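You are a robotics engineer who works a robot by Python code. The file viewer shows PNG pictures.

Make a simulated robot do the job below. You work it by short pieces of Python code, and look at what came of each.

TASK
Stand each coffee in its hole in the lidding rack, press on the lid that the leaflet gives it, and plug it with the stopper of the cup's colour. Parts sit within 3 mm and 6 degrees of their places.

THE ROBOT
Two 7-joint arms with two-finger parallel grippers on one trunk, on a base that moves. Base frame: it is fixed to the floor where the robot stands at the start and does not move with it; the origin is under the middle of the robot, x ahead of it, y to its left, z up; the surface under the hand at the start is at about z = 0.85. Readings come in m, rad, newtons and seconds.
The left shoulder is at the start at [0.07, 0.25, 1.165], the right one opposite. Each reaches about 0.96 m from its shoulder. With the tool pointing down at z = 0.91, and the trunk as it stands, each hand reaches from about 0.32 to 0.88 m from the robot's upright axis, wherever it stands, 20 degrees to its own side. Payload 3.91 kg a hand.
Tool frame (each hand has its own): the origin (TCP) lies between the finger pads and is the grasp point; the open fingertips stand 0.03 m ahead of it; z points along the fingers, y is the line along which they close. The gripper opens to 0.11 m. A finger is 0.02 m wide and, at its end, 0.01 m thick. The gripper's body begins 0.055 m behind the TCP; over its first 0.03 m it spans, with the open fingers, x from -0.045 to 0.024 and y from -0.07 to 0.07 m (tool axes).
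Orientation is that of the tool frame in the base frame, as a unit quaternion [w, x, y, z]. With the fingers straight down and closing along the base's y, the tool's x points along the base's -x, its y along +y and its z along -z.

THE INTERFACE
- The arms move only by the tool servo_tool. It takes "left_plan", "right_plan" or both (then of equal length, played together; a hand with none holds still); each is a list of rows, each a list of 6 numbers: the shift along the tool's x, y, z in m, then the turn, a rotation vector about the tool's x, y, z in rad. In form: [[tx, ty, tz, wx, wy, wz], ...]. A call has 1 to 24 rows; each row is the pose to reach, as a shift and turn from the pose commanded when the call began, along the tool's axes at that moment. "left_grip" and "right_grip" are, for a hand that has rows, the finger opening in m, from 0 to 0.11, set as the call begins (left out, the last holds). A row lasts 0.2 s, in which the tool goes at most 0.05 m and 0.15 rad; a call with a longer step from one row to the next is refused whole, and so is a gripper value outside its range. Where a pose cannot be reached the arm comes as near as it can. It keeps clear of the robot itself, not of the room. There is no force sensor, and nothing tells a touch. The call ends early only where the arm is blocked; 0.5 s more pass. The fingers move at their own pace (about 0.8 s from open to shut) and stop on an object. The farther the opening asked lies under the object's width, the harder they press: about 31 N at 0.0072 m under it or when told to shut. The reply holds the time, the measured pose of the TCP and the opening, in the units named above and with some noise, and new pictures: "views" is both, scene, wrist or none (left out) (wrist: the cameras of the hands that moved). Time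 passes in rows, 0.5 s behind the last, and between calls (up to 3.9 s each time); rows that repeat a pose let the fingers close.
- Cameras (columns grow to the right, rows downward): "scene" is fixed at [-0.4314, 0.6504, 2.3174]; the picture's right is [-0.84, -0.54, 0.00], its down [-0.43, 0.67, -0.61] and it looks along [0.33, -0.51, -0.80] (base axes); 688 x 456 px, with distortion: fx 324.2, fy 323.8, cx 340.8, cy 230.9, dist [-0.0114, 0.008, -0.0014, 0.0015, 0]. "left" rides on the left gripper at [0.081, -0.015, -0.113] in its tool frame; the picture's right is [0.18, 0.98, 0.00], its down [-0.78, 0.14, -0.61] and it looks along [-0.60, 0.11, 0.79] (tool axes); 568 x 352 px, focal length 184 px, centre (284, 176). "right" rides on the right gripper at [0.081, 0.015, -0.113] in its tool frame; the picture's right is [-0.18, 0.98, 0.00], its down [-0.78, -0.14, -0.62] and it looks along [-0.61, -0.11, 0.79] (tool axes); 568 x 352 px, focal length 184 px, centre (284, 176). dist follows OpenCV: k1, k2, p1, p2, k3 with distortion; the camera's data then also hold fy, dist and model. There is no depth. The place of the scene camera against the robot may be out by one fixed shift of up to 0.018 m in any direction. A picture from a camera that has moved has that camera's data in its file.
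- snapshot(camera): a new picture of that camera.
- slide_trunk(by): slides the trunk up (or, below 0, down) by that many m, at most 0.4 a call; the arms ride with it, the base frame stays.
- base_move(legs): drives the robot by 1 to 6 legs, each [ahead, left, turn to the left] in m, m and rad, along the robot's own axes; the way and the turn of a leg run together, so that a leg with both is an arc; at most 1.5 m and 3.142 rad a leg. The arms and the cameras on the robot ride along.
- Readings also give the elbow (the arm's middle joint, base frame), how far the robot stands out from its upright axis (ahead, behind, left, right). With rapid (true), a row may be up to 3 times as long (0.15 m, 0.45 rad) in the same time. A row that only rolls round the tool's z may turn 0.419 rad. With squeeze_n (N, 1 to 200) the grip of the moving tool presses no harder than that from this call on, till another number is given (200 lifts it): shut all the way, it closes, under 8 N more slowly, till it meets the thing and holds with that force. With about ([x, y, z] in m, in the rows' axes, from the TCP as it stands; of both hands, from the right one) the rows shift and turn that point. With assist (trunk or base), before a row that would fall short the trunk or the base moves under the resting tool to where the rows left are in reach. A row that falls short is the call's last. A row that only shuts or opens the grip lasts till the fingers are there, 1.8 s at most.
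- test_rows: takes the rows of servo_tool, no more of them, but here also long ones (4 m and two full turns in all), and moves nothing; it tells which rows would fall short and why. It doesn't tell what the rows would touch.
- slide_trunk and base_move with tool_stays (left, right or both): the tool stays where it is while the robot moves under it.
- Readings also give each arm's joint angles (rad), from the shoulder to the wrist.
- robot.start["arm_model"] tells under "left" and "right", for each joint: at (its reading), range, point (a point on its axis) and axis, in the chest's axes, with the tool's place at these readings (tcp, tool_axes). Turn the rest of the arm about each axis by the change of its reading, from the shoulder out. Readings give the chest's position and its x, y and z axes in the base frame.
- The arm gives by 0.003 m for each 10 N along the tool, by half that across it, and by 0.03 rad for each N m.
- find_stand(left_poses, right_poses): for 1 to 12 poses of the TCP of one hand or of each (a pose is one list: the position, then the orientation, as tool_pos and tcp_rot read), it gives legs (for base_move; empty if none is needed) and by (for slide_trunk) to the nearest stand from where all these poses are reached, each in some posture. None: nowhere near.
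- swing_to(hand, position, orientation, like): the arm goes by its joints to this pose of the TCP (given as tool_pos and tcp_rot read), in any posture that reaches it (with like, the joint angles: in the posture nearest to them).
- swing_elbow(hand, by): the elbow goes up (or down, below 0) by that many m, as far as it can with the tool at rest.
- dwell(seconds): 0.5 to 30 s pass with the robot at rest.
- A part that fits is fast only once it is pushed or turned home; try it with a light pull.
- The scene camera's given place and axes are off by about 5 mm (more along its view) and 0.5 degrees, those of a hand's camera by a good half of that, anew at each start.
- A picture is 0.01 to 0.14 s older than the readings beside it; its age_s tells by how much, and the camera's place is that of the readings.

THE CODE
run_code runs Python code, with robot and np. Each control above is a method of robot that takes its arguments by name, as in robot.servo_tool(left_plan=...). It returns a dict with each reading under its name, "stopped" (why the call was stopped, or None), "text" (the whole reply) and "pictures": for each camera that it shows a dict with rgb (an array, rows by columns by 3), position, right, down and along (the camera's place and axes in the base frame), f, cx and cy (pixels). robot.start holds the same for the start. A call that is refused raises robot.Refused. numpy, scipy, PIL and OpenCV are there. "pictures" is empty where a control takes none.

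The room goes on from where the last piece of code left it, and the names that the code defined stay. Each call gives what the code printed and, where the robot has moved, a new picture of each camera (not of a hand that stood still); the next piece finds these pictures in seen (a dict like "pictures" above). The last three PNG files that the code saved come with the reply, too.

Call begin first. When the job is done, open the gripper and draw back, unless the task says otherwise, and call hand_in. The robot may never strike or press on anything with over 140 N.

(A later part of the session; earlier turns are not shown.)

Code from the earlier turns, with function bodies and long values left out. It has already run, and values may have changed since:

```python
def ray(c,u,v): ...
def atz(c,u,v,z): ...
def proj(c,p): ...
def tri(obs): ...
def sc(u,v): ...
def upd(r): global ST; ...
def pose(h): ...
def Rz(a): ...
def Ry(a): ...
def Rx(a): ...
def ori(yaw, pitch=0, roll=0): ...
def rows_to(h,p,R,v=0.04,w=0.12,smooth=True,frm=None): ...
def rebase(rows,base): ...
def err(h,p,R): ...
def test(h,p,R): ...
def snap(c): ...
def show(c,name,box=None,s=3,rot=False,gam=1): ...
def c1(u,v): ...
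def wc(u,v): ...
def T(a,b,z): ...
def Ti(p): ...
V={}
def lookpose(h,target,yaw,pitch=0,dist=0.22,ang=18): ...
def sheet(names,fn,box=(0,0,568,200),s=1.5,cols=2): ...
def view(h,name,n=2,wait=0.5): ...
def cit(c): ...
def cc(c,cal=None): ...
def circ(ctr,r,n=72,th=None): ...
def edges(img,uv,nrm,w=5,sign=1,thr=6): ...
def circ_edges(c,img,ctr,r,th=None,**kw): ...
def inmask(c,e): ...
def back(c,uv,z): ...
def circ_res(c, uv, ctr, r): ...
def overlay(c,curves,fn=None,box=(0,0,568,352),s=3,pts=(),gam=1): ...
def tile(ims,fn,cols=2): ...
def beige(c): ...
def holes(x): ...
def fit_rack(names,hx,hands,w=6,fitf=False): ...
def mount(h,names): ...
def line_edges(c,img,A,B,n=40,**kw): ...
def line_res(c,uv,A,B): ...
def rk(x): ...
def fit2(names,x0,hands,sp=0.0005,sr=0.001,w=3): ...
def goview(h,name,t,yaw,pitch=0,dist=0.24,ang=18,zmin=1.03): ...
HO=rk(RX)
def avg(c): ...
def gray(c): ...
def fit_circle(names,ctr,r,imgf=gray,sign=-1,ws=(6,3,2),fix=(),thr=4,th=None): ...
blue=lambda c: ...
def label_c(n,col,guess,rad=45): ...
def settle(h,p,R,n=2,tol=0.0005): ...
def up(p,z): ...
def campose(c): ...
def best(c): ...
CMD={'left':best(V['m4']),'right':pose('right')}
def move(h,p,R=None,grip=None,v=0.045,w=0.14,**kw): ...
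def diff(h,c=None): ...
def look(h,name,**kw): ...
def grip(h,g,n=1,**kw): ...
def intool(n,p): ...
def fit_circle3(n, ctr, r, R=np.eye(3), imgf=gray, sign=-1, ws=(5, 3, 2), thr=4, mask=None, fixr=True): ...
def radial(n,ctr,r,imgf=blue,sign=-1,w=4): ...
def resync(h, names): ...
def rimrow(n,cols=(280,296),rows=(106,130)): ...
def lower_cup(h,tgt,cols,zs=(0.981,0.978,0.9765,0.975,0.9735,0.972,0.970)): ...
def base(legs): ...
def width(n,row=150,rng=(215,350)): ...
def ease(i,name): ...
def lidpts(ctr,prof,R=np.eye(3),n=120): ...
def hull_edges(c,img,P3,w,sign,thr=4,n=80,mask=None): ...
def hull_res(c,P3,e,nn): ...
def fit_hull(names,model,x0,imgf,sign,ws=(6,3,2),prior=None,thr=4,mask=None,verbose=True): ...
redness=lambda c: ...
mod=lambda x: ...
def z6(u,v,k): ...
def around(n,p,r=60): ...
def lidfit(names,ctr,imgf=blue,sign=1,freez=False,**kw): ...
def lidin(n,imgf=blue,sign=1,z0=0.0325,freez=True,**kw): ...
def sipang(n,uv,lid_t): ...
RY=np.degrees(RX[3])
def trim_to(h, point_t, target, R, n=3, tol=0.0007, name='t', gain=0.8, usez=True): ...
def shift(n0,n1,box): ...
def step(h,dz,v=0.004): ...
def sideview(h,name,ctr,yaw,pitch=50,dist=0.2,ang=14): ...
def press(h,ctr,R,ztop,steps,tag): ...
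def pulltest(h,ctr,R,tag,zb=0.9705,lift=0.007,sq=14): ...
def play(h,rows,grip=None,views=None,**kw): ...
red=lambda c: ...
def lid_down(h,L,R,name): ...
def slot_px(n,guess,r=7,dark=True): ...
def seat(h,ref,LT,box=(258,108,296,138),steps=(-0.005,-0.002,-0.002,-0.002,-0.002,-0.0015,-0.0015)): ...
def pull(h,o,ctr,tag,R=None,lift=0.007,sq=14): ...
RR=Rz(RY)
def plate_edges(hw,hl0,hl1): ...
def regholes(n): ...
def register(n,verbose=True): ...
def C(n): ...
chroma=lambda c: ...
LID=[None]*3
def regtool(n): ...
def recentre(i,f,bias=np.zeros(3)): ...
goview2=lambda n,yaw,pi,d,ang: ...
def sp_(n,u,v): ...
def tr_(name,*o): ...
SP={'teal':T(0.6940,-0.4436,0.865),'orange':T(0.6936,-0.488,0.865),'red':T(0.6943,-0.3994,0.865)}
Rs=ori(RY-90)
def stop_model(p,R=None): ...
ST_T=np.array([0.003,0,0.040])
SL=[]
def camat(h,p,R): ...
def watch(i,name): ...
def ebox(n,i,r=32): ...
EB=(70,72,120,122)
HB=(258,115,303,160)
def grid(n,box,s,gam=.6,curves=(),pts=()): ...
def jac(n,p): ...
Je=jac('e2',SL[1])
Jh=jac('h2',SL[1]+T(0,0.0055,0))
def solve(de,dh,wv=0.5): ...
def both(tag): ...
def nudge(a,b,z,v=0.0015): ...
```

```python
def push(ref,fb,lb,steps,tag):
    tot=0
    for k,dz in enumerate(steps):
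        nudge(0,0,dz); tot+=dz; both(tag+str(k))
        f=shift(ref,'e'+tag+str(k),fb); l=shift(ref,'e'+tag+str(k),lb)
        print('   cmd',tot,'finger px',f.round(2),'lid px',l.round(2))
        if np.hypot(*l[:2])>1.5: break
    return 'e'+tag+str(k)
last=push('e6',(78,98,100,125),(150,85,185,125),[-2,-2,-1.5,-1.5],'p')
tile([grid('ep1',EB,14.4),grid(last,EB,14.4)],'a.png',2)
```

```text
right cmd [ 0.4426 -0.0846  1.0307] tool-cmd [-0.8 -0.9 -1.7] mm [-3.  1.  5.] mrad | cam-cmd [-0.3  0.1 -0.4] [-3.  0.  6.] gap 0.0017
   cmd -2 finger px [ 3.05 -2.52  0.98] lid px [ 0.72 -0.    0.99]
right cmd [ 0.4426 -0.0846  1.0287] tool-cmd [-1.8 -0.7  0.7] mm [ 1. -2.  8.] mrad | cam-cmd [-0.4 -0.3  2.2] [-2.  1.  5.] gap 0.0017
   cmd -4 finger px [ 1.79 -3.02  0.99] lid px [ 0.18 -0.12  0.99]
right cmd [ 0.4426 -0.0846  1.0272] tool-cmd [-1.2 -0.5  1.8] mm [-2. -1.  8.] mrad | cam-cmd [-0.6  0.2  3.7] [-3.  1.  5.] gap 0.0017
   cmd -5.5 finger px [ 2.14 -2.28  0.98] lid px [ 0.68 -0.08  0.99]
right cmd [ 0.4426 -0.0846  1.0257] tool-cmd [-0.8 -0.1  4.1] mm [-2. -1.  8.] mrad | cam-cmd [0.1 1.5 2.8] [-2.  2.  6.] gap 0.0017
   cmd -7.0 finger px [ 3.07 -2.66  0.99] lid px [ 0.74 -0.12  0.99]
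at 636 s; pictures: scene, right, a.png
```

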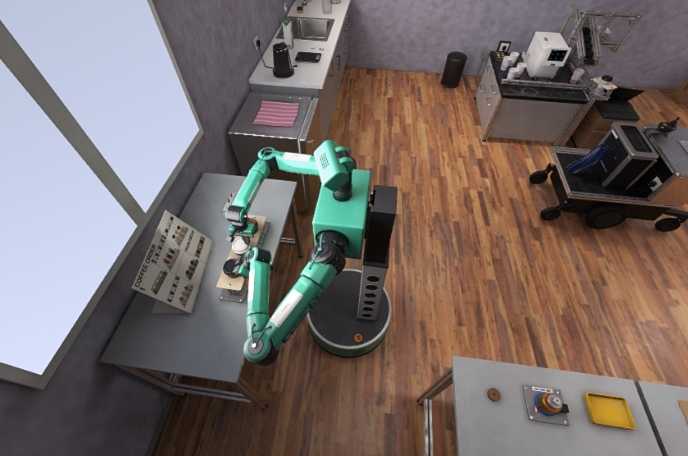

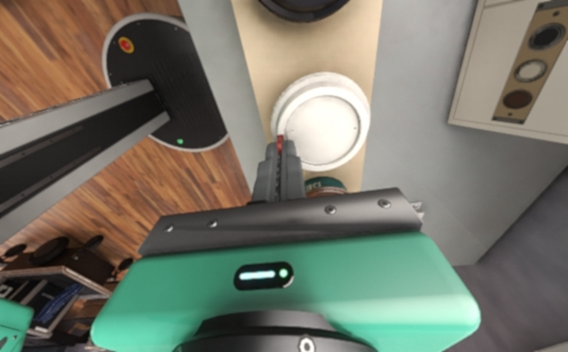

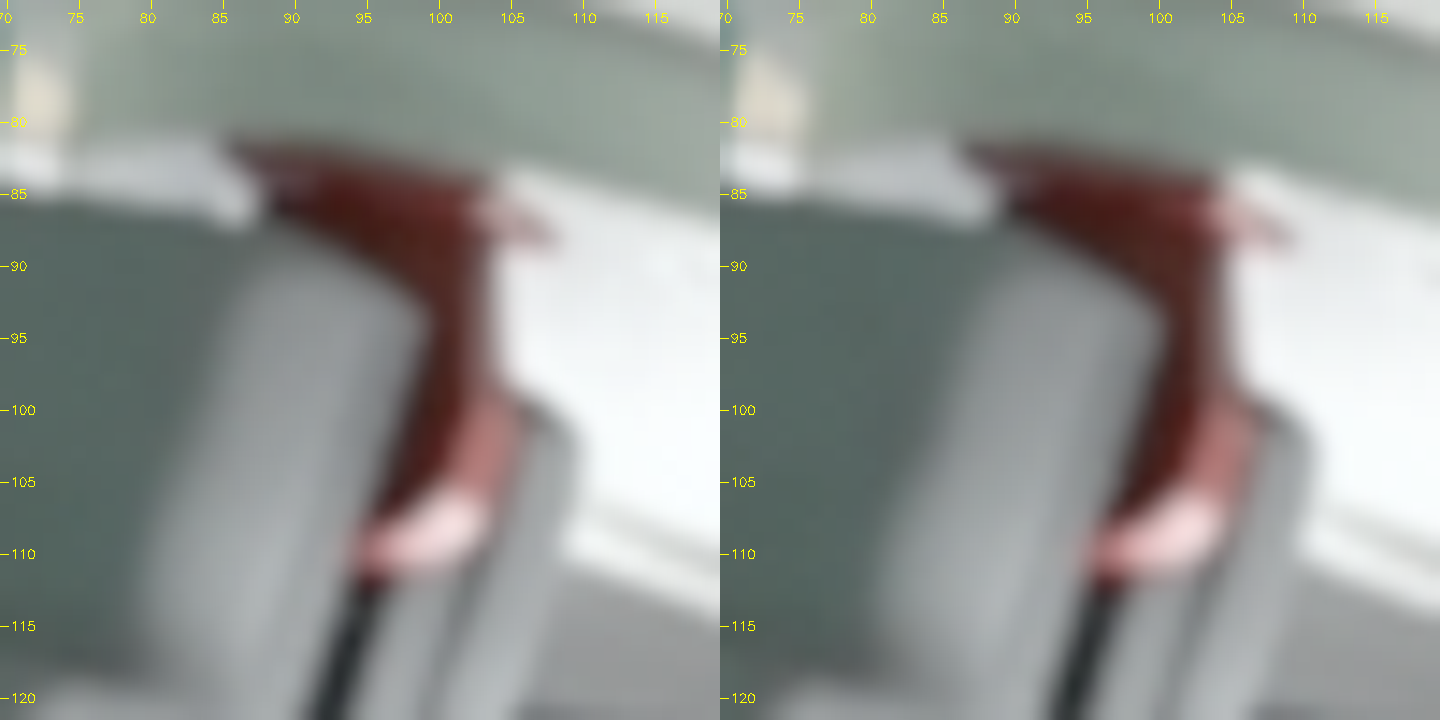

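```python
nudge(0,0,4.0); both('u0')
nudge(0,0,2.5); both('u1')
nudge(0,0,1.5); both('u2')
for n in('eu0','eu1','eu2'): print(n,'finger',shift('ep3',n,(78,98,100,125)).round(2),'lid front',shift('ep3',n,(108,60,140,92)).round(2),'lid back',shift('ep3',n,(150,85,185,125)).round(2))
tile([grid(n,(60,50,130,122),9) for n in('eu0','eu1','eu2')],'a.png',3)
```

```text
right cmd [ 0.4426 -0.0846  1.0297] tool-cmd [-0.6 -0.3  0.3] mm [-2. -1.  8.] mrad | cam-cmd [ 0.3  1.3 -1.1] [-2.  2.  6.] gap 0.0017
right cmd [ 0.4426 -0.0846  1.0322] tool-cmd [-0.9  0.4 -1.2] mm [-2.  6.  6.] mrad | cam-cmd [ 0.3 -0.7 -1.4] [-3.  6.  5.] gap 0.0017
right cmd [ 0.4426 -0.0846  1.0337] tool-cmd [-1.4 -0.1 -1.9] mm [-2.  6.  6.] mrad | cam-cmd [ 0.  -0.5 -0.7] [-4.  4.  6.] gap 0.0018
eu0 finger [-0.77  0.15  0.99] lid front [-0.07 -0.01  1.  ] lid back [-0.32 -0.1   0.99]
eu1 finger [-0.04  2.25  0.99] lid front [-0.39  2.13  0.99] lid back [-0.31  0.78  0.97]
eu2 finger [-1.88  3.86  0.99] lid front [-1.17  3.03  0.99] lid back [-1.51  1.27  0.95]
at 640 s; pictures: scene, right, a.png
```

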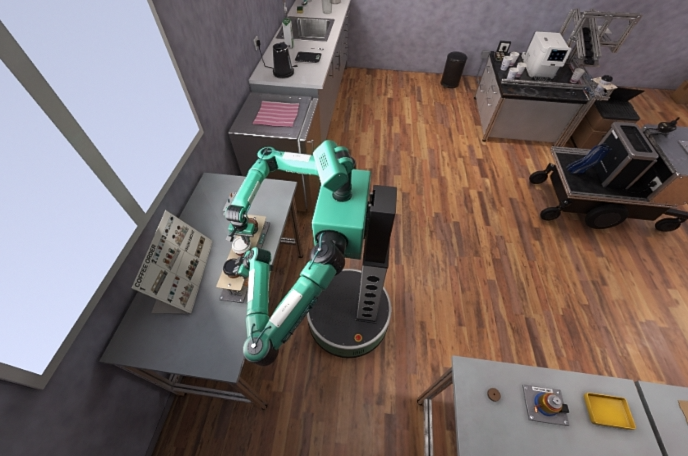

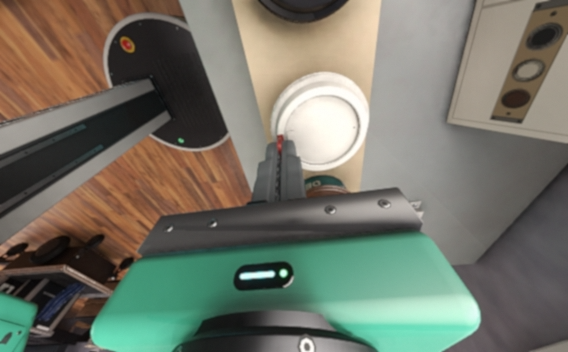

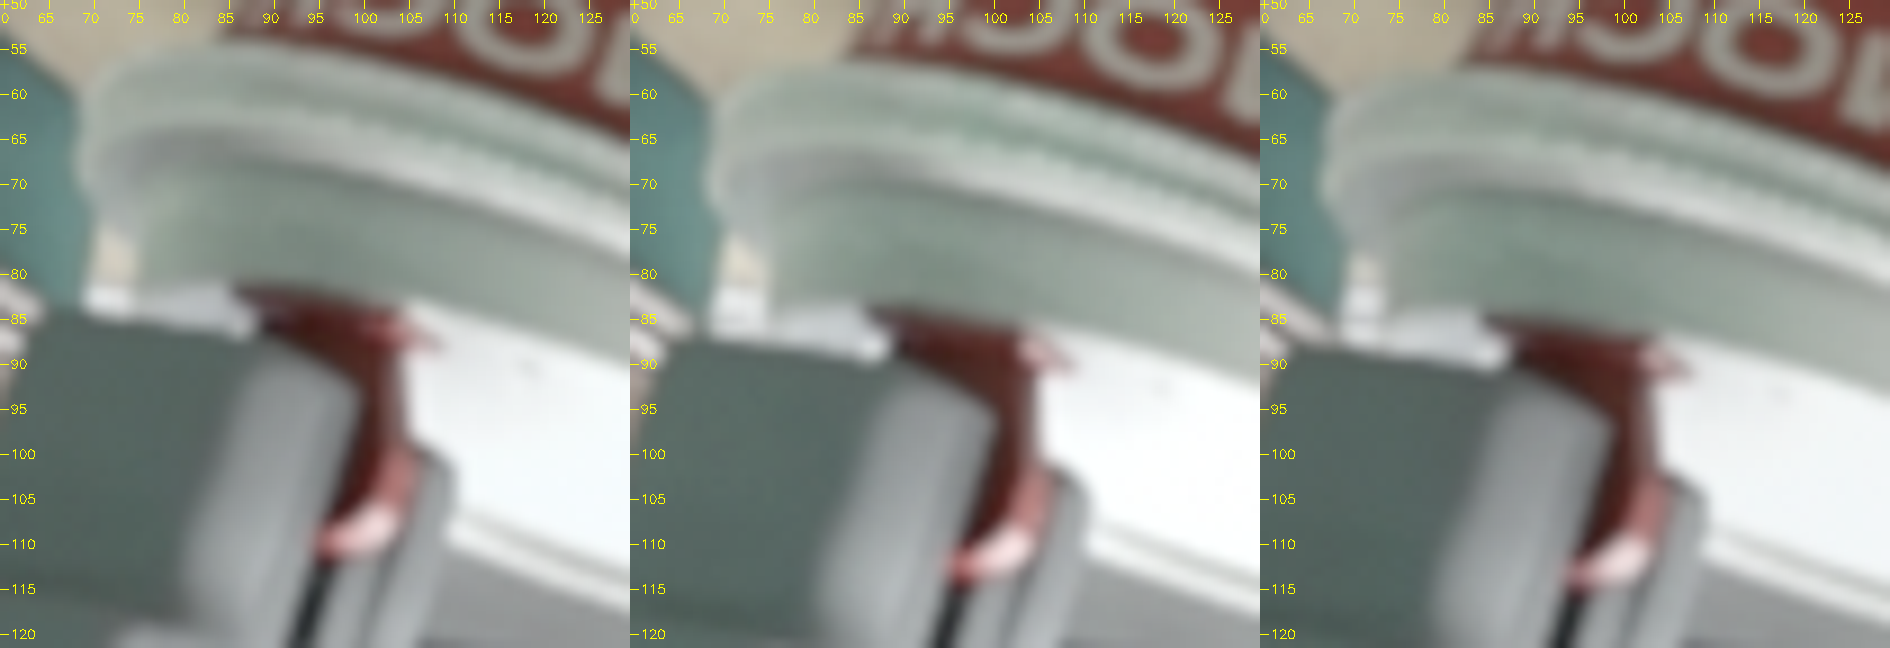

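```python
nudge(0,0,-8); both('v0'); nudge(0,0,3); both('v1')
grip('right',0.02,3); both('v2')
step('right',0.035,v=0.012); both('v3')
for n in('ev0','ev1','ev2','ev3'): print(n,'lid front',shift('e2',n,(108,60,140,92)).round(2),'lid back',shift('e2',n,(150,85,185,125)).round(2))
tile([grid(n,(60,50,130,122),9) for n in('ev1','ev2','ev3')],'a.png',3)
register('hv3'); l=lidfit(['hv3'],LID[1],chroma,1,thr=3); print((RR.T@(l-HO[1])*1000).round(1))
```

```text
right cmd [ 0.4426 -0.0846  1.0257] tool-cmd [-0.9  0.   4. ] mm [-0.  0.  8.] mrad | cam-cmd [-0.8 -0.8  3.7] [-0.  1.  8.] gap 0.0017
right cmd [ 0.4426 -0.0846  1.0287] tool-cmd [-0.8  0.   1.1] mm [-1.  2.  8.] mrad | cam-cmd [-0.7 -0.8  0.7] [-1.  2.  8.] gap 0.0017
right cmd [ 0.4426 -0.0846  1.0287] tool-cmd [-0.6 -1.2 -1.1] mm [-4.  2.  5.] mrad | cam-cmd [ 0.5  0.9 -0.9] [-3.  4.  6.] gap 0.0197
right cmd [ 0.4426 -0.0846  1.0637] tool-cmd [-0.7  1.7 -0.7] mm [-4.  2.  5.] mrad | cam-cmd [0.8 0.7 0.6] [-3.  4.  7.] gap 0.0197
ev0 lid front [ 1.19 -0.05  0.99] lid back [0.53 0.02 0.98]
ev1 lid front [1.73 0.06 0.99] lid back [ 0.61 -0.23  0.98]
ev2 lid front [ 1.21 -0.09  0.98] lid back [ 0.33 -0.27  0.99]
ev3 lid front [ 1.04 -0.03  1.  ] lid back [ 0.35 -0.2   0.99]
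hv3 reg [-0.2  0.   1.1] [0.8 0.4 1.8] [(71, np.float64(0.07)), (42, np.float64(0.11))]
[(67, 0.26)]
['hv3'] lid [ 0.4789 -0.0788  0.9712] in tool [0.0051 0.0366 0.0923]
[ 0.1  2.1 33.1]
at 647 s; pictures: scene, right, a.png
```

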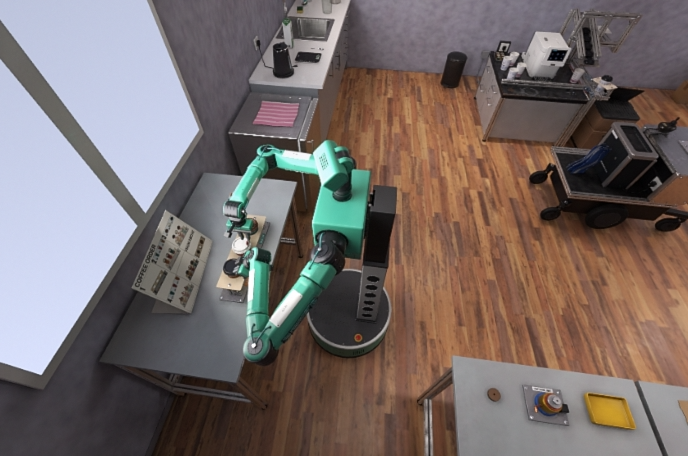

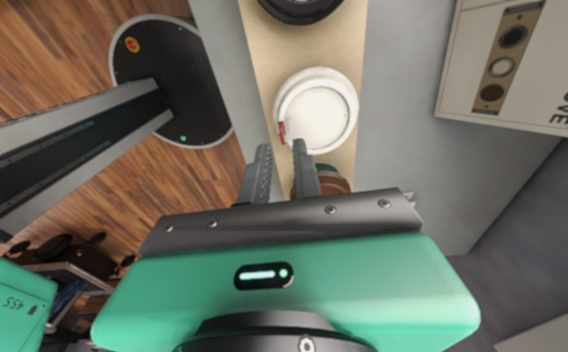

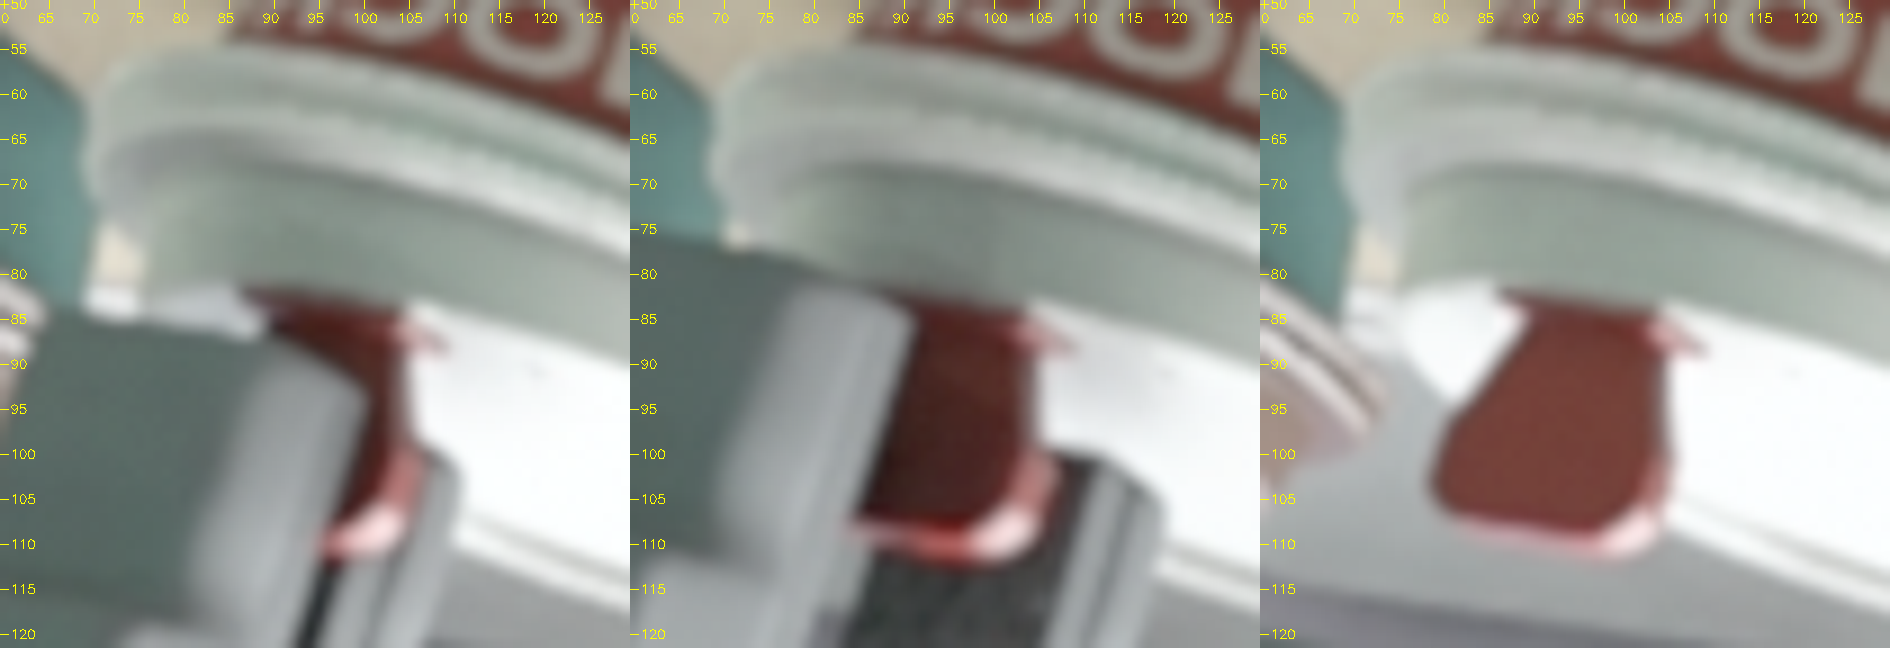

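```python
def fetch(k,tag):
    g=SP[k]-Rs@ST_T
    move('right',up(CMD['right'][0],1.09),Rs)
    s=test('right',up(g,1.06),Rs); print(s); assert 'every' in s
    move('right',up(g,1.06),Rs,grip=0.03)
    s=test('right',g,Rs); print(s); assert 'every' in s
    move('right',g+[0,0,0.02],Rs,v=0.03); look('right',tag+'1',n=3); resync('right',[tag+'1'])
    move('right',g,Rs,v=0.01,grip=0.014); trim_to('right',ST_T,SP[k],Rs,n=2,tol=0.0007,name=tag+'2')
    tile([grid('g2',(255,110,305,170),14,1),grid(tag+'2',(255,110,305,170),14,1)],'a.png',2)
fetch('teal','gt')
```

```text
every row is in reach
every row is in reach
right cmd [ 0.694  -0.4466  0.925 ] tool-cmd [-0.4 -1.7 -1.5] mm [-0.  0.  5.] mrad | cam-cmd [-0.3 -1.5 -0.7] [ 0. -1.  6.] gap 0.0299
resync [-0.3261 -1.6122 -1.1163]
right cmd [ 0.694  -0.4466  0.905 ] tool-cmd [-1.3  0.8  0.9] mm [ 2.  1. -2.] mrad | cam-cmd [1.1 0.7 0.3] [ 1.  1. -2.] gap 0.0139
   off mm [-0.1  0.8  0.6]
right cmd [ 0.6941 -0.4472  0.9045] tool-cmd [-0.6  2.4 -0. ] mm [ 2.  1. -2.] mrad | cam-cmd [0.8 2.5 0.1] [-3.  2. -3.] gap 0.0139
   off mm [ 0.2  1.8 -0.4]
right cmd [ 0.6939 -0.4487  0.9049] tool-cmd [-0.5  1.5 -0.9] mm [ 2.  1. -2.] mrad | cam-cmd [ 0.4  1.4 -1.4] [-0.  1. -3.] gap 0.0139
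   off mm [-0.1 -0.6 -1.2]
at 657 s; pictures: scene, right, a.png
```

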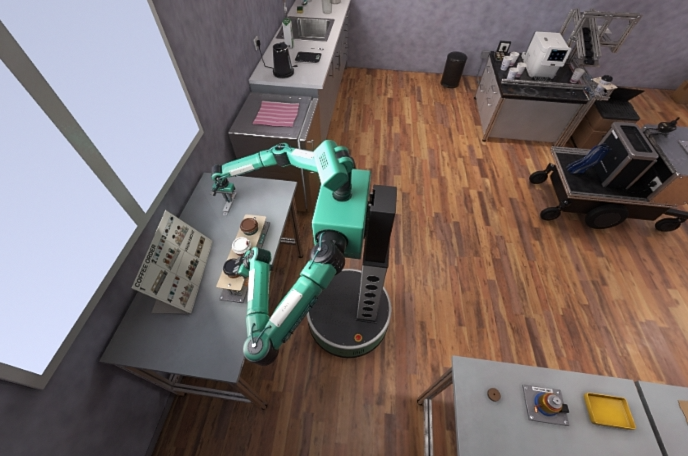

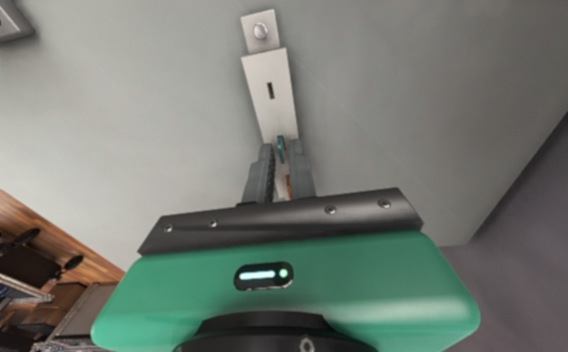

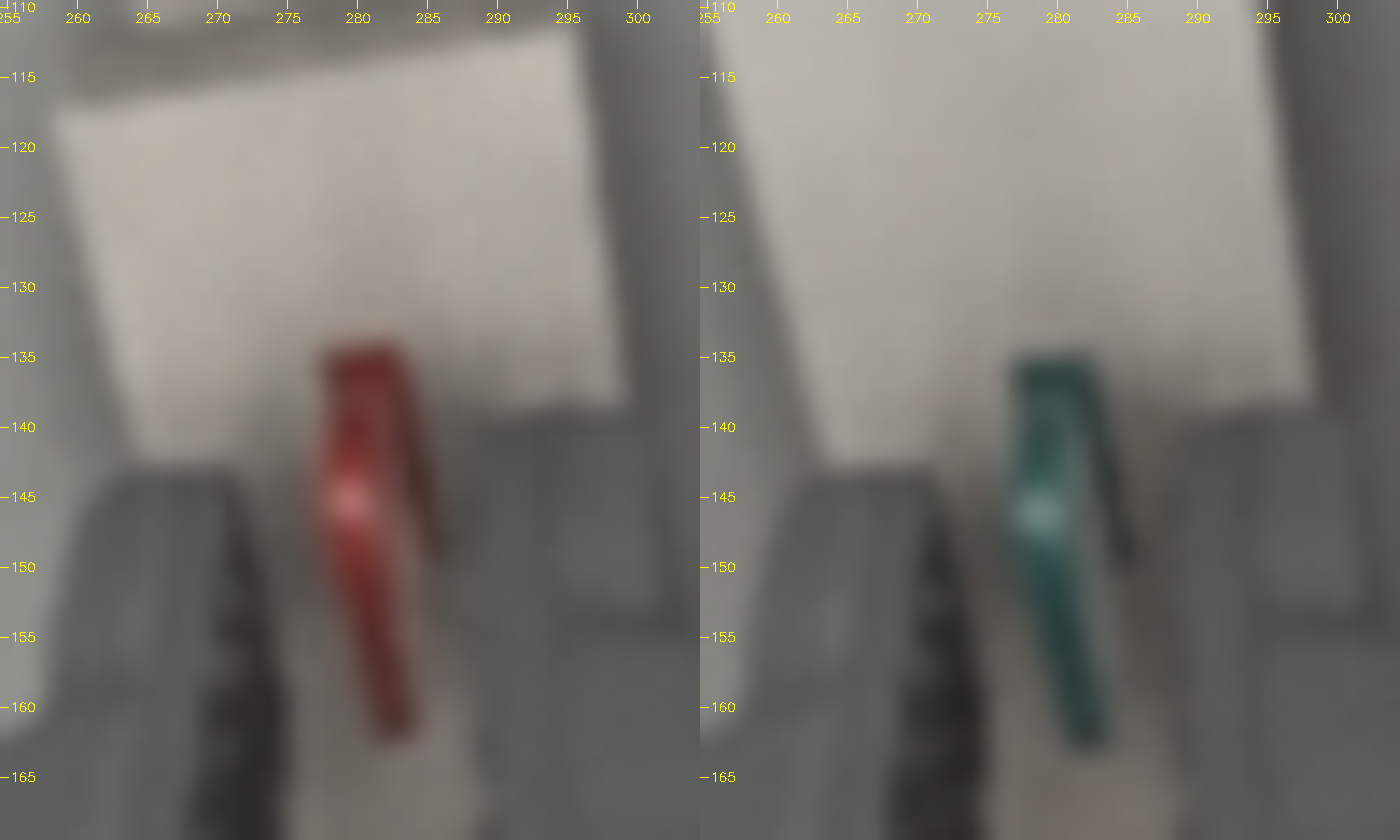

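```python
def carry(i,ang,tag):
    grip('right',0.0,4); look('right',tag+'a',n=3)
    step('right',0.012,v=0.003); step('right',0.03,v=0.01); look('right',tag+'b',n=3)
    print('shift in fingers',shift(tag+'a',tag+'b',(272,138,290,156)).round(2))
    R=ori(RY-90+ang)
    move('right',up(CMD['right'][0],1.09)); hov=SL[i]+[0,0,0.035]-R@ST_T
    move('right',up(hov,1.09),R); move('right',hov,R,v=0.02); look('right','h'+tag+'0',n=3); resync('right',['h'+tag+'0'])
    watch(i,'e'+tag+'0')
    move('right',SL[i]+[0,0,0.020]-R@ST_T,R,v=0.008); both(tag+'1')
    move('right',SL[i]+[0,0,0.013]-R@ST_T,R,v=0.004); both(tag+'2')
    tile([grid('h'+tag+'1',HB,16,.6),grid('e'+tag+'1',EB,14.4),grid('h'+tag+'2',HB,16,.6),grid('e'+tag+'2',EB,14.4)],'a.png',2)
carry(2,1.2,'T')
```

```text
right cmd [ 0.6939 -0.4487  0.9049] tool-cmd [-0.2  1.6 -1. ] mm [ 2.  1. -2.] mrad | cam-cmd [ 0.8  1.4 -1.4] [-0.  2. -3.] gap 0.0018
right cmd [ 0.6939 -0.4487  0.9469] tool-cmd [ 0.2 -0.   0. ] mm [ 2.  1. -2.] mrad | cam-cmd [-0.4 -0.7 -0. ] [-1.  3. -3.] gap 0.0018
shift in fingers [0.06 0.6  0.89]
right cmd [ 0.4399 -0.2116  1.0647] tool-cmd [2.  1.3 0.6] mm [-0.  4. -8.] mrad | cam-cmd [1.3 2.1 1.2] [-0.  4. -7.] gap 0.0018
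resync [1.6782 1.686  0.8936]
[ 0.4168 -0.0327  1.0473] every row is in reach
left cmd [ 0.4168 -0.0327  1.0473] tool-cmd [ 1.8 -1.4  0.8] mm [1. 1. 4.] mrad | cam-cmd [ 3.8 -1.   1.3] [1. 1. 4.] gap 0.0033
right cmd [ 0.4399 -0.2116  1.0497] tool-cmd [-0.5  0.8 -1. ] mm [-1. -3.  2.] mrad | cam-cmd [ 0.8  0.5 -1. ] [ 0. -5.  4.] gap 0.0018
right cmd [ 0.4399 -0.2116  1.0427] tool-cmd [-0.6 -0.9 -1.1] mm [-1. -3.  2.] mrad | cam-cmd [ 0.3  0.1 -1.2] [ 2. -5.  3.] gap 0.0018
at 673 s; pictures: scene, right, left, a.png
```

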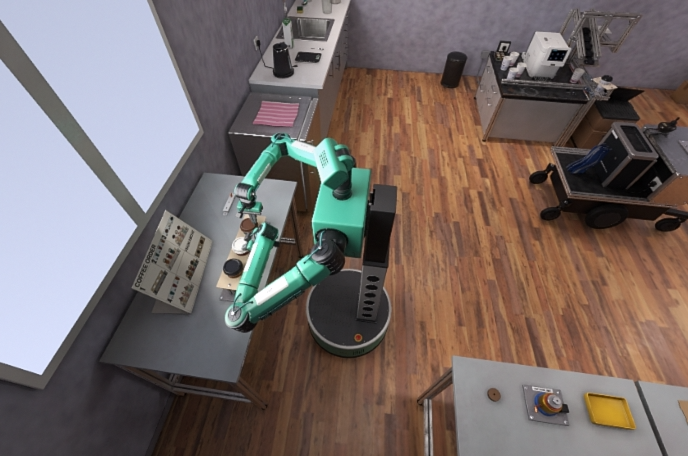

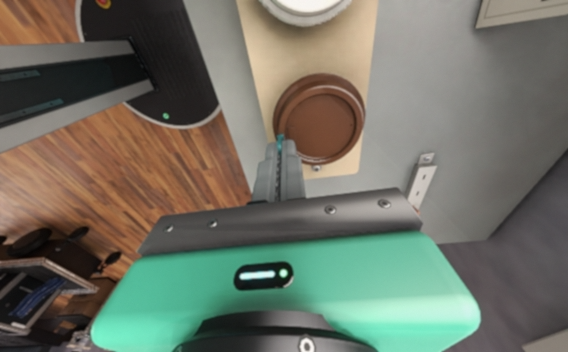

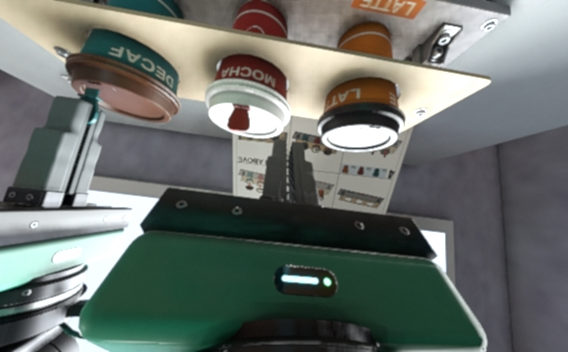

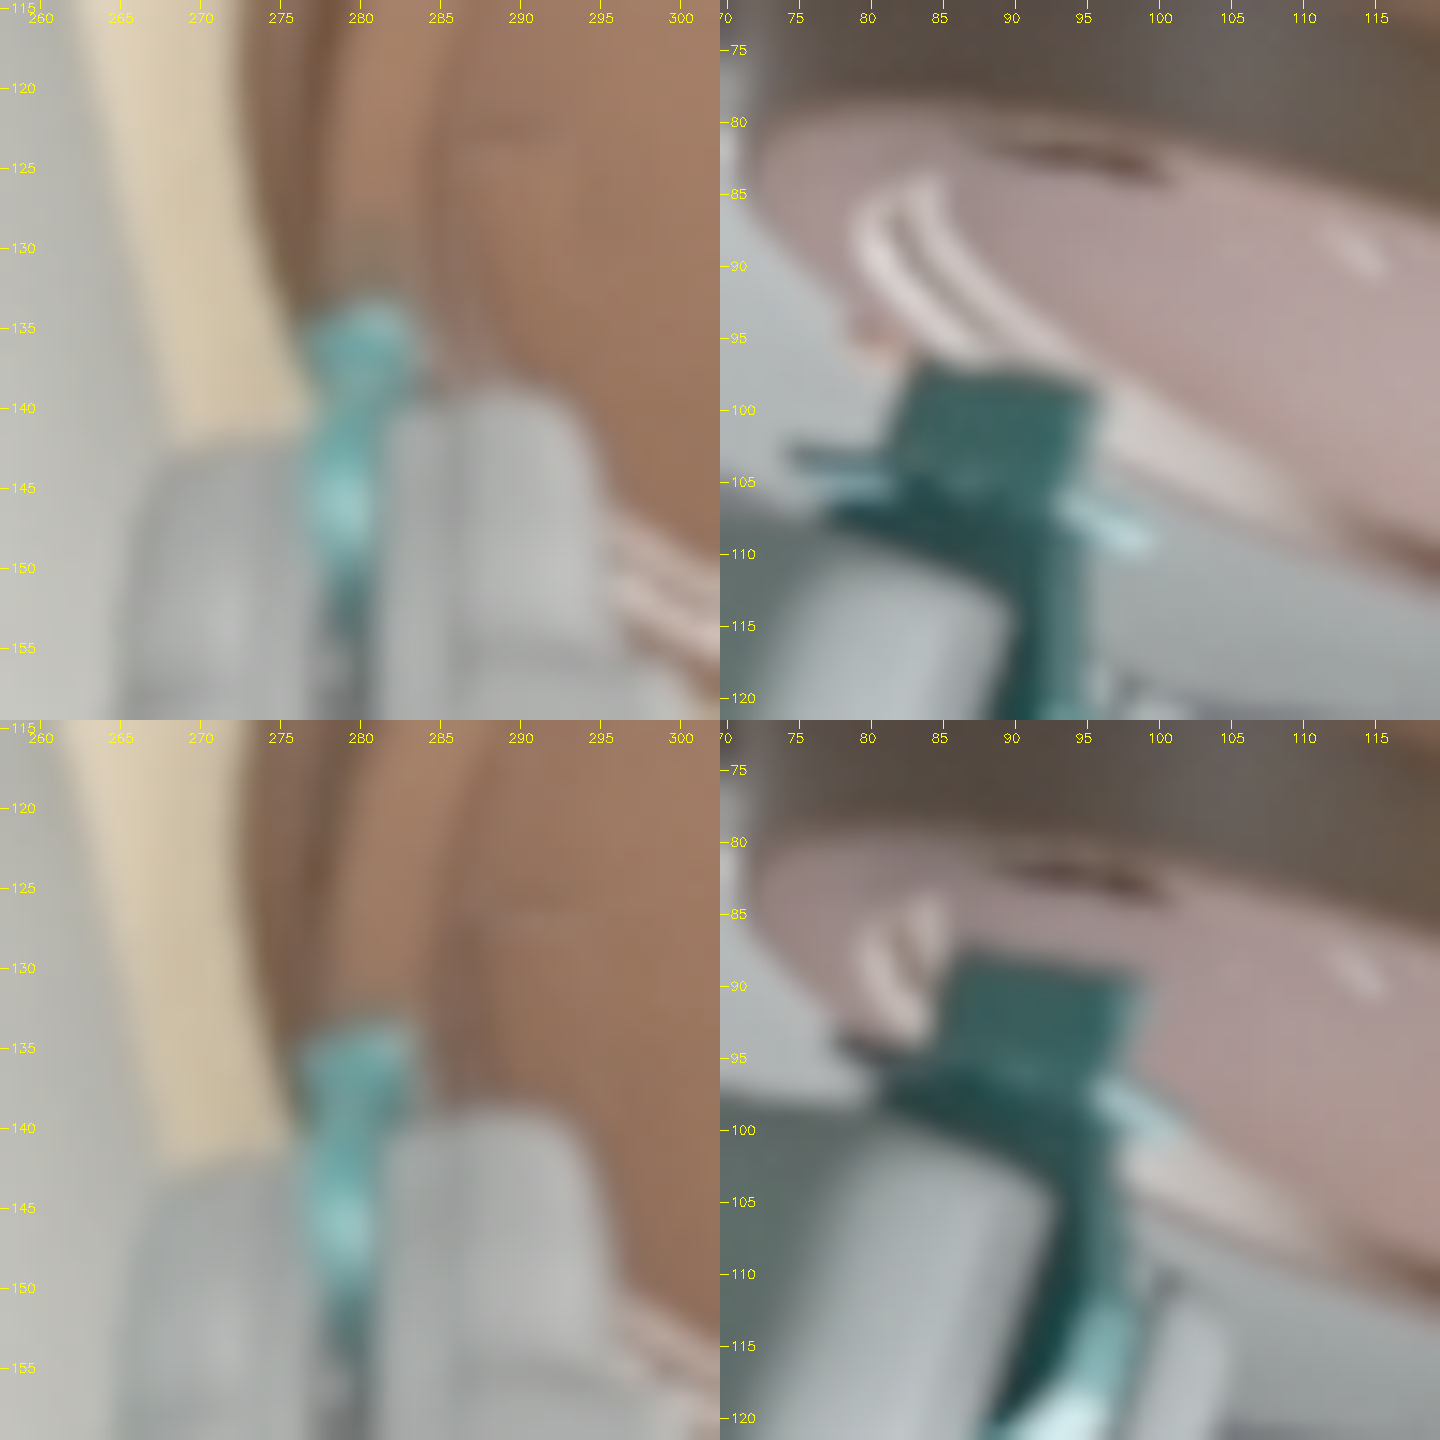

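```python
def enh(n,box,s,f):
    im=f(V[n]['rgb'].astype(float))[box[1]:box[3],box[0]:box[2]]; lo,hi=np.percentile(im,[2,98]); im=np.clip((im-lo)/(hi-lo),0,1)
    V['tmp']=dict(V[n]); z=np.zeros((352,568,3),np.uint8); z[box[1]:box[3],box[0]:box[2]]=(im*255)[...,None]; V['tmp']['rgb']=z; V['tmp'].pop('reg',None)
    return grid('tmp',box,s,1)
f=lambda im:np.clip(im[...,0]/(im[...,1]+1),1.1,1.9)
tile([enh(n,(268,110,298,140),20,f) for n in('hT0','hT1','hT2')],'a.png',3)
Je=jac('eT2',SL[2]); Jh=jac('hT2',SL[2]+T(0,0.0055,0))
solve(np.array([92.2,88.1])-[94.3,82.6],np.array([280.6-281.3,1.5]),wv=0.1)
```

```text
plug-slot mm [-0.51  0.34  5.59] res [ 0.01 -0.   -0.    0.08]
at 673 s; pictures: a.png
```

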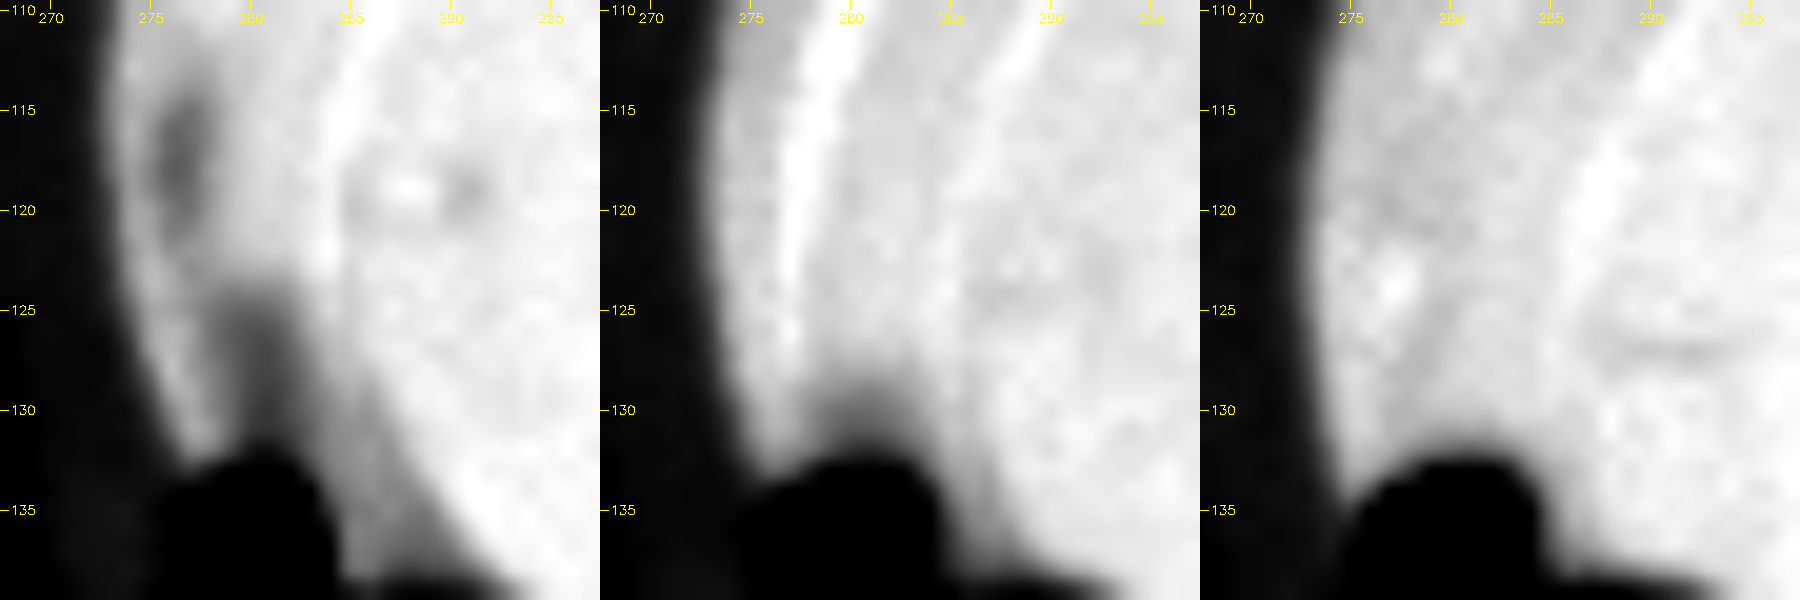

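```python
nudge(0.5,-0.3,-3); both('T3')
print('lid shift in right cam since T1',shift('hT1','hT2',(284,112,300,130)).round(2),shift('hT1','hT3',(284,112,300,130)).round(2))
print('plug shift in left cam',shift('eT2','eT3',(78,92,104,118)).round(2))
tile([grid('hT3',HB,16,.6),grid('eT3',EB,14.4)],'a.png',2)
```

```text
right cmd [ 0.4404 -0.2119  1.0397] tool-cmd [-0.6  0.3 -1.2] mm [-1. -3.  2.] mrad | cam-cmd [-0.5 -0.2 -0.4] [-0. -4.  2.] gap 0.0018
lid shift in right cam since T1 [1.18 2.38 0.92] [0.93 2.85 0.89]
plug shift in left cam [ 1.38 -1.71  0.96]
at 675 s; pictures: scene, a.png
```

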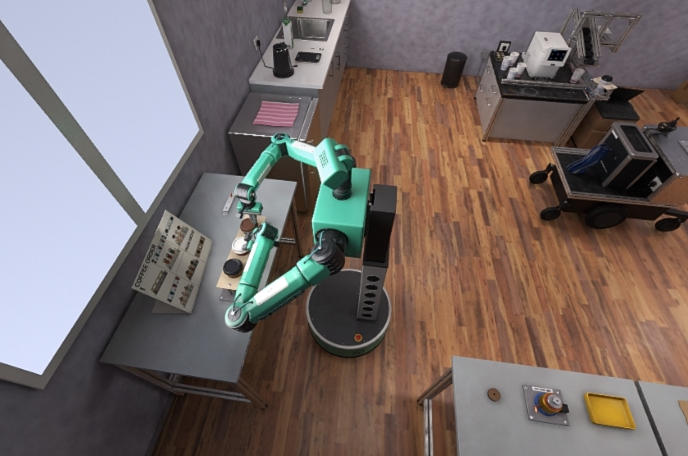

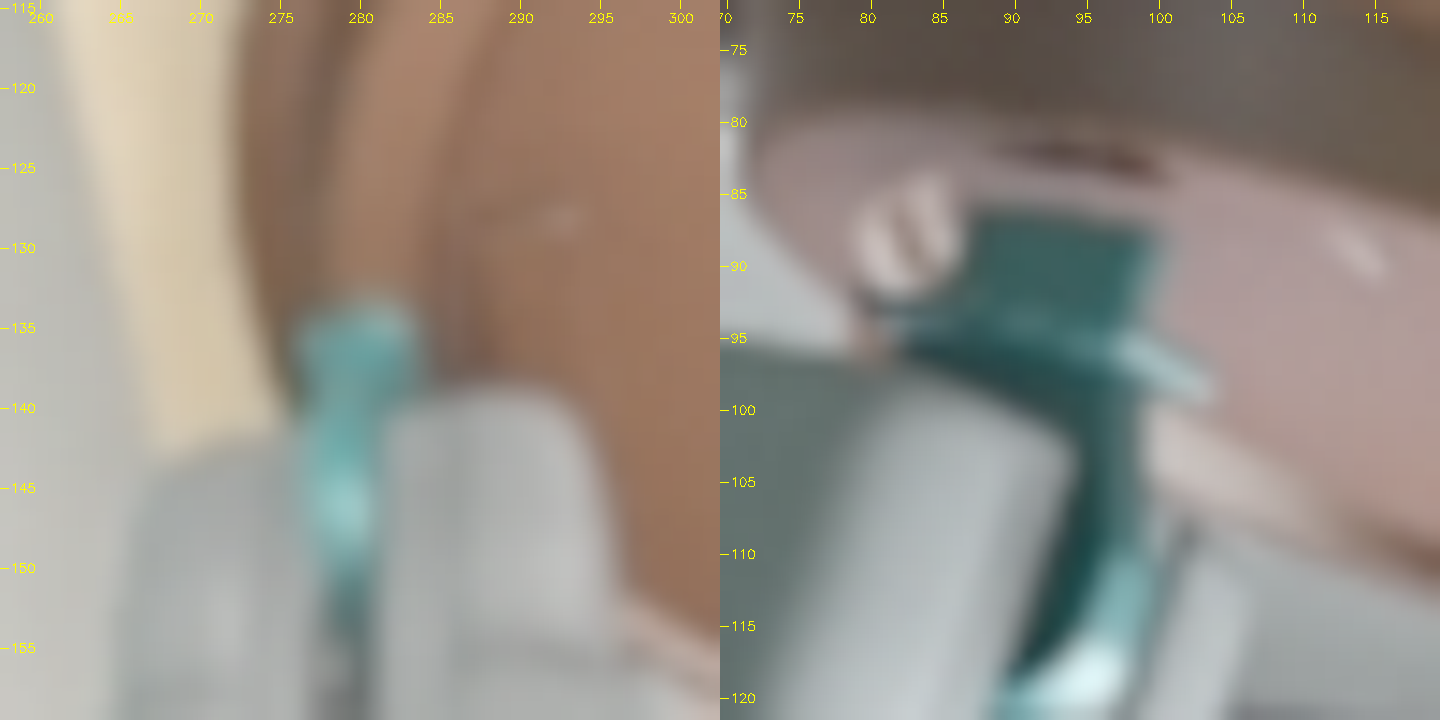

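```python
nudge(0,-0.2,-2.5); both('T4'); nudge(0,0,-2.5); both('T5'); nudge(0,0,-2); both('T6')
for n in('eT4','eT5','eT6'): print(n,'lid',shift('eT2',n,(108,60,140,92)).round(2))
tile([grid('eT4',EB,12),grid('eT5',EB,12),grid('eT6',EB,12)],'a.png',3)
```

```text
right cmd [ 0.4404 -0.2121  1.0372] tool-cmd [ 0.8  0.1 -0.7] mm [-1. -3.  2.] mrad | cam-cmd [ 0.  -0.1 -1.1] [ 0. -4.  3.] gap 0.0018
right cmd [ 0.4404 -0.2121  1.0347] tool-cmd [-1.4  0.5 -0.6] mm [-1. -3.  2.] mrad | cam-cmd [-0.7 -0.  -0.1] [ 2. -4.  3.] gap 0.0018
right cmd [ 0.4404 -0.2121  1.0327] tool-cmd [-0.8  0.6 -0.7] mm [-1. -3.  2.] mrad | cam-cmd [ 0.7 -0.4  0.6] [ 1. -4.  3.] gap 0.0018
eT4 lid [0.   0.01 1.  ]
eT5 lid [-0.04  0.05  1.  ]
eT6 lid [-0.03  0.05  1.  ]
at 678 s; pictures: scene, right, a.png
```

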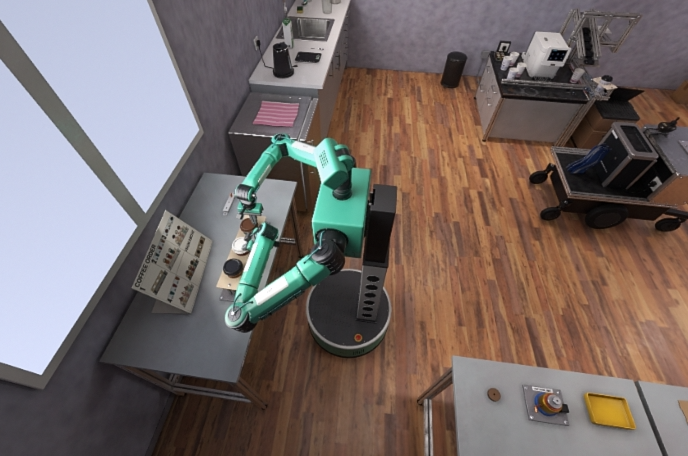

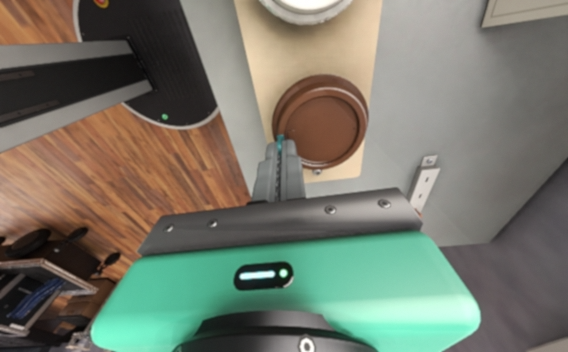

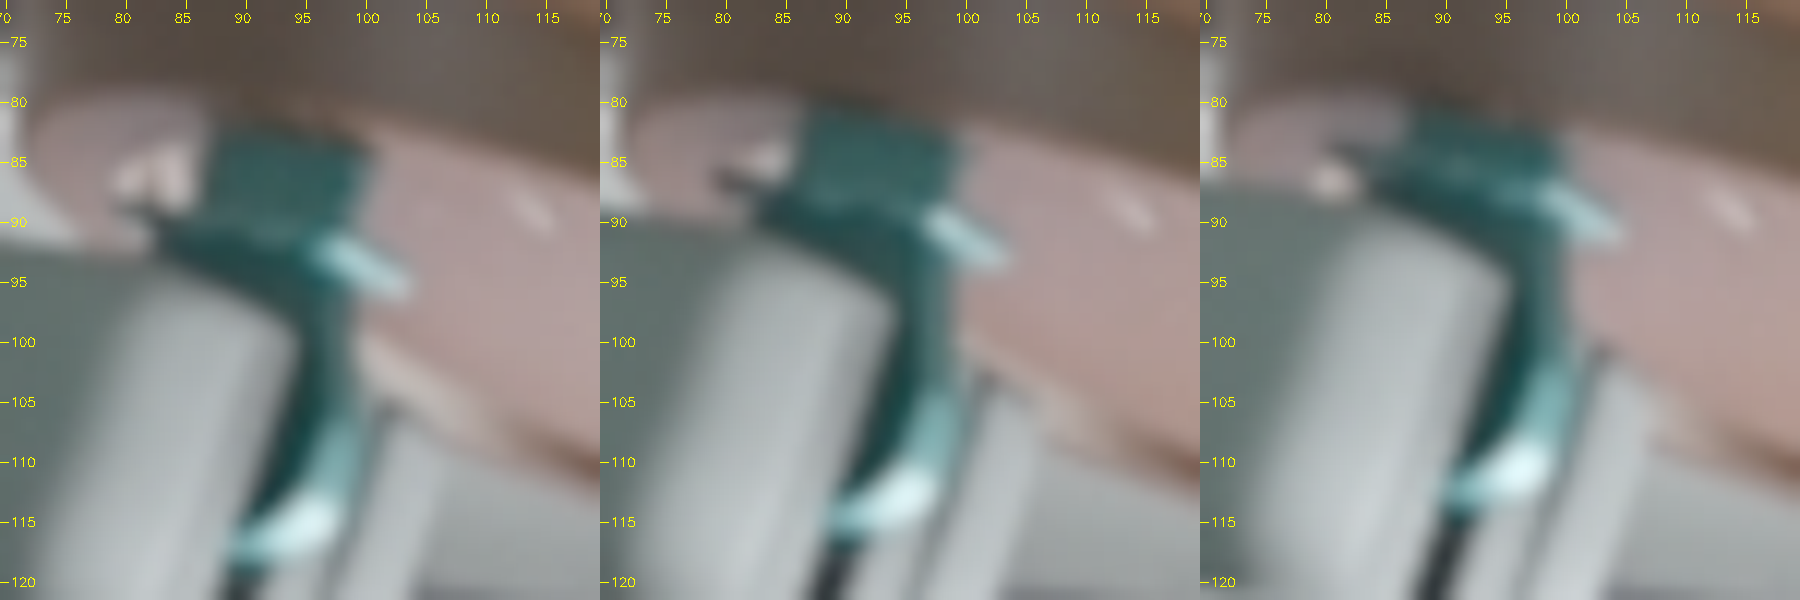

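```python
FB=(78,98,100,125); LB=(108,60,140,92)
last=push('eT6',FB,LB,[-2,-2,-2,-2],'Tp')
nudge(0,0,4.0); both('Tu0'); nudge(0,0,3.0); both('Tu1')
for n in('eTu0','eTu1'): print(n,'finger',shift(last,n,FB).round(2),'lid front',shift(last,n,LB).round(2))
tile([grid(n,(60,50,130,122),9) for n in(last,'eTu0','eTu1')],'a.png',3)
```

```text
right cmd [ 0.4404 -0.2121  1.0307] tool-cmd [-0.4  0.3 -0.1] mm [-1. -3.  2.] mrad | cam-cmd [-0.1  1.2 -0.1] [ 2. -4.  2.] gap 0.0018
   cmd -2 finger px [ 1.03 -2.03  1.  ] lid px [-0.05  0.05  1.  ]
right cmd [ 0.4404 -0.2121  1.0287] tool-cmd [-0.3 -1.   0.1] mm [-1. -3.  2.] mrad | cam-cmd [-0.6  0.5 -0.1] [ 2. -3.  2.] gap 0.0018
   cmd -4 finger px [ 1.08 -3.81  1.  ] lid px [-0.06  0.06  0.99]
right cmd [ 0.4404 -0.2121  1.0267] tool-cmd [-0.6 -0.6  2.1] mm [ 2. -3.  3.] mrad | cam-cmd [-0.8  0.9  2.1] [ 3. -1.  2.] gap 0.0018
   cmd -6 finger px [ 1.1  -3.25  0.99] lid px [-0.04  0.12  1.  ]
right cmd [ 0.4404 -0.2121  1.0247] tool-cmd [-0.5 -0.4  4.1] mm [ 1. -2.  2.] mrad | cam-cmd [1.  0.7 4.6] [ 1. -2.  3.] gap 0.0018
   cmd -8 finger px [ 2.74 -4.08  0.98] lid px [0.42 0.13 0.98]
right cmd [ 0.4404 -0.2121  1.0287] tool-cmd [-1.3 -0.3 -1. ] mm [ 1. -2.  2.] mrad | cam-cmd [1.2 0.8 0.7] [-0. -3.  3.] gap 0.0018
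right cmd [ 0.4404 -0.2121  1.0317] tool-cmd [-0.9  0.6 -0.3] mm [ 3. -1.  2.] mrad | cam-cmd [ 0.9  1.5 -1.6] [ 1. -1.  3.] gap 0.0018
eTu0 finger [-0.21 -0.95  0.98] lid front [ 0.14 -0.2   0.99]
eTu1 finger [-0.19  1.62  0.99] lid front [-0.8   1.25  0.98]
at 686 s; pictures: scene, a.png
```

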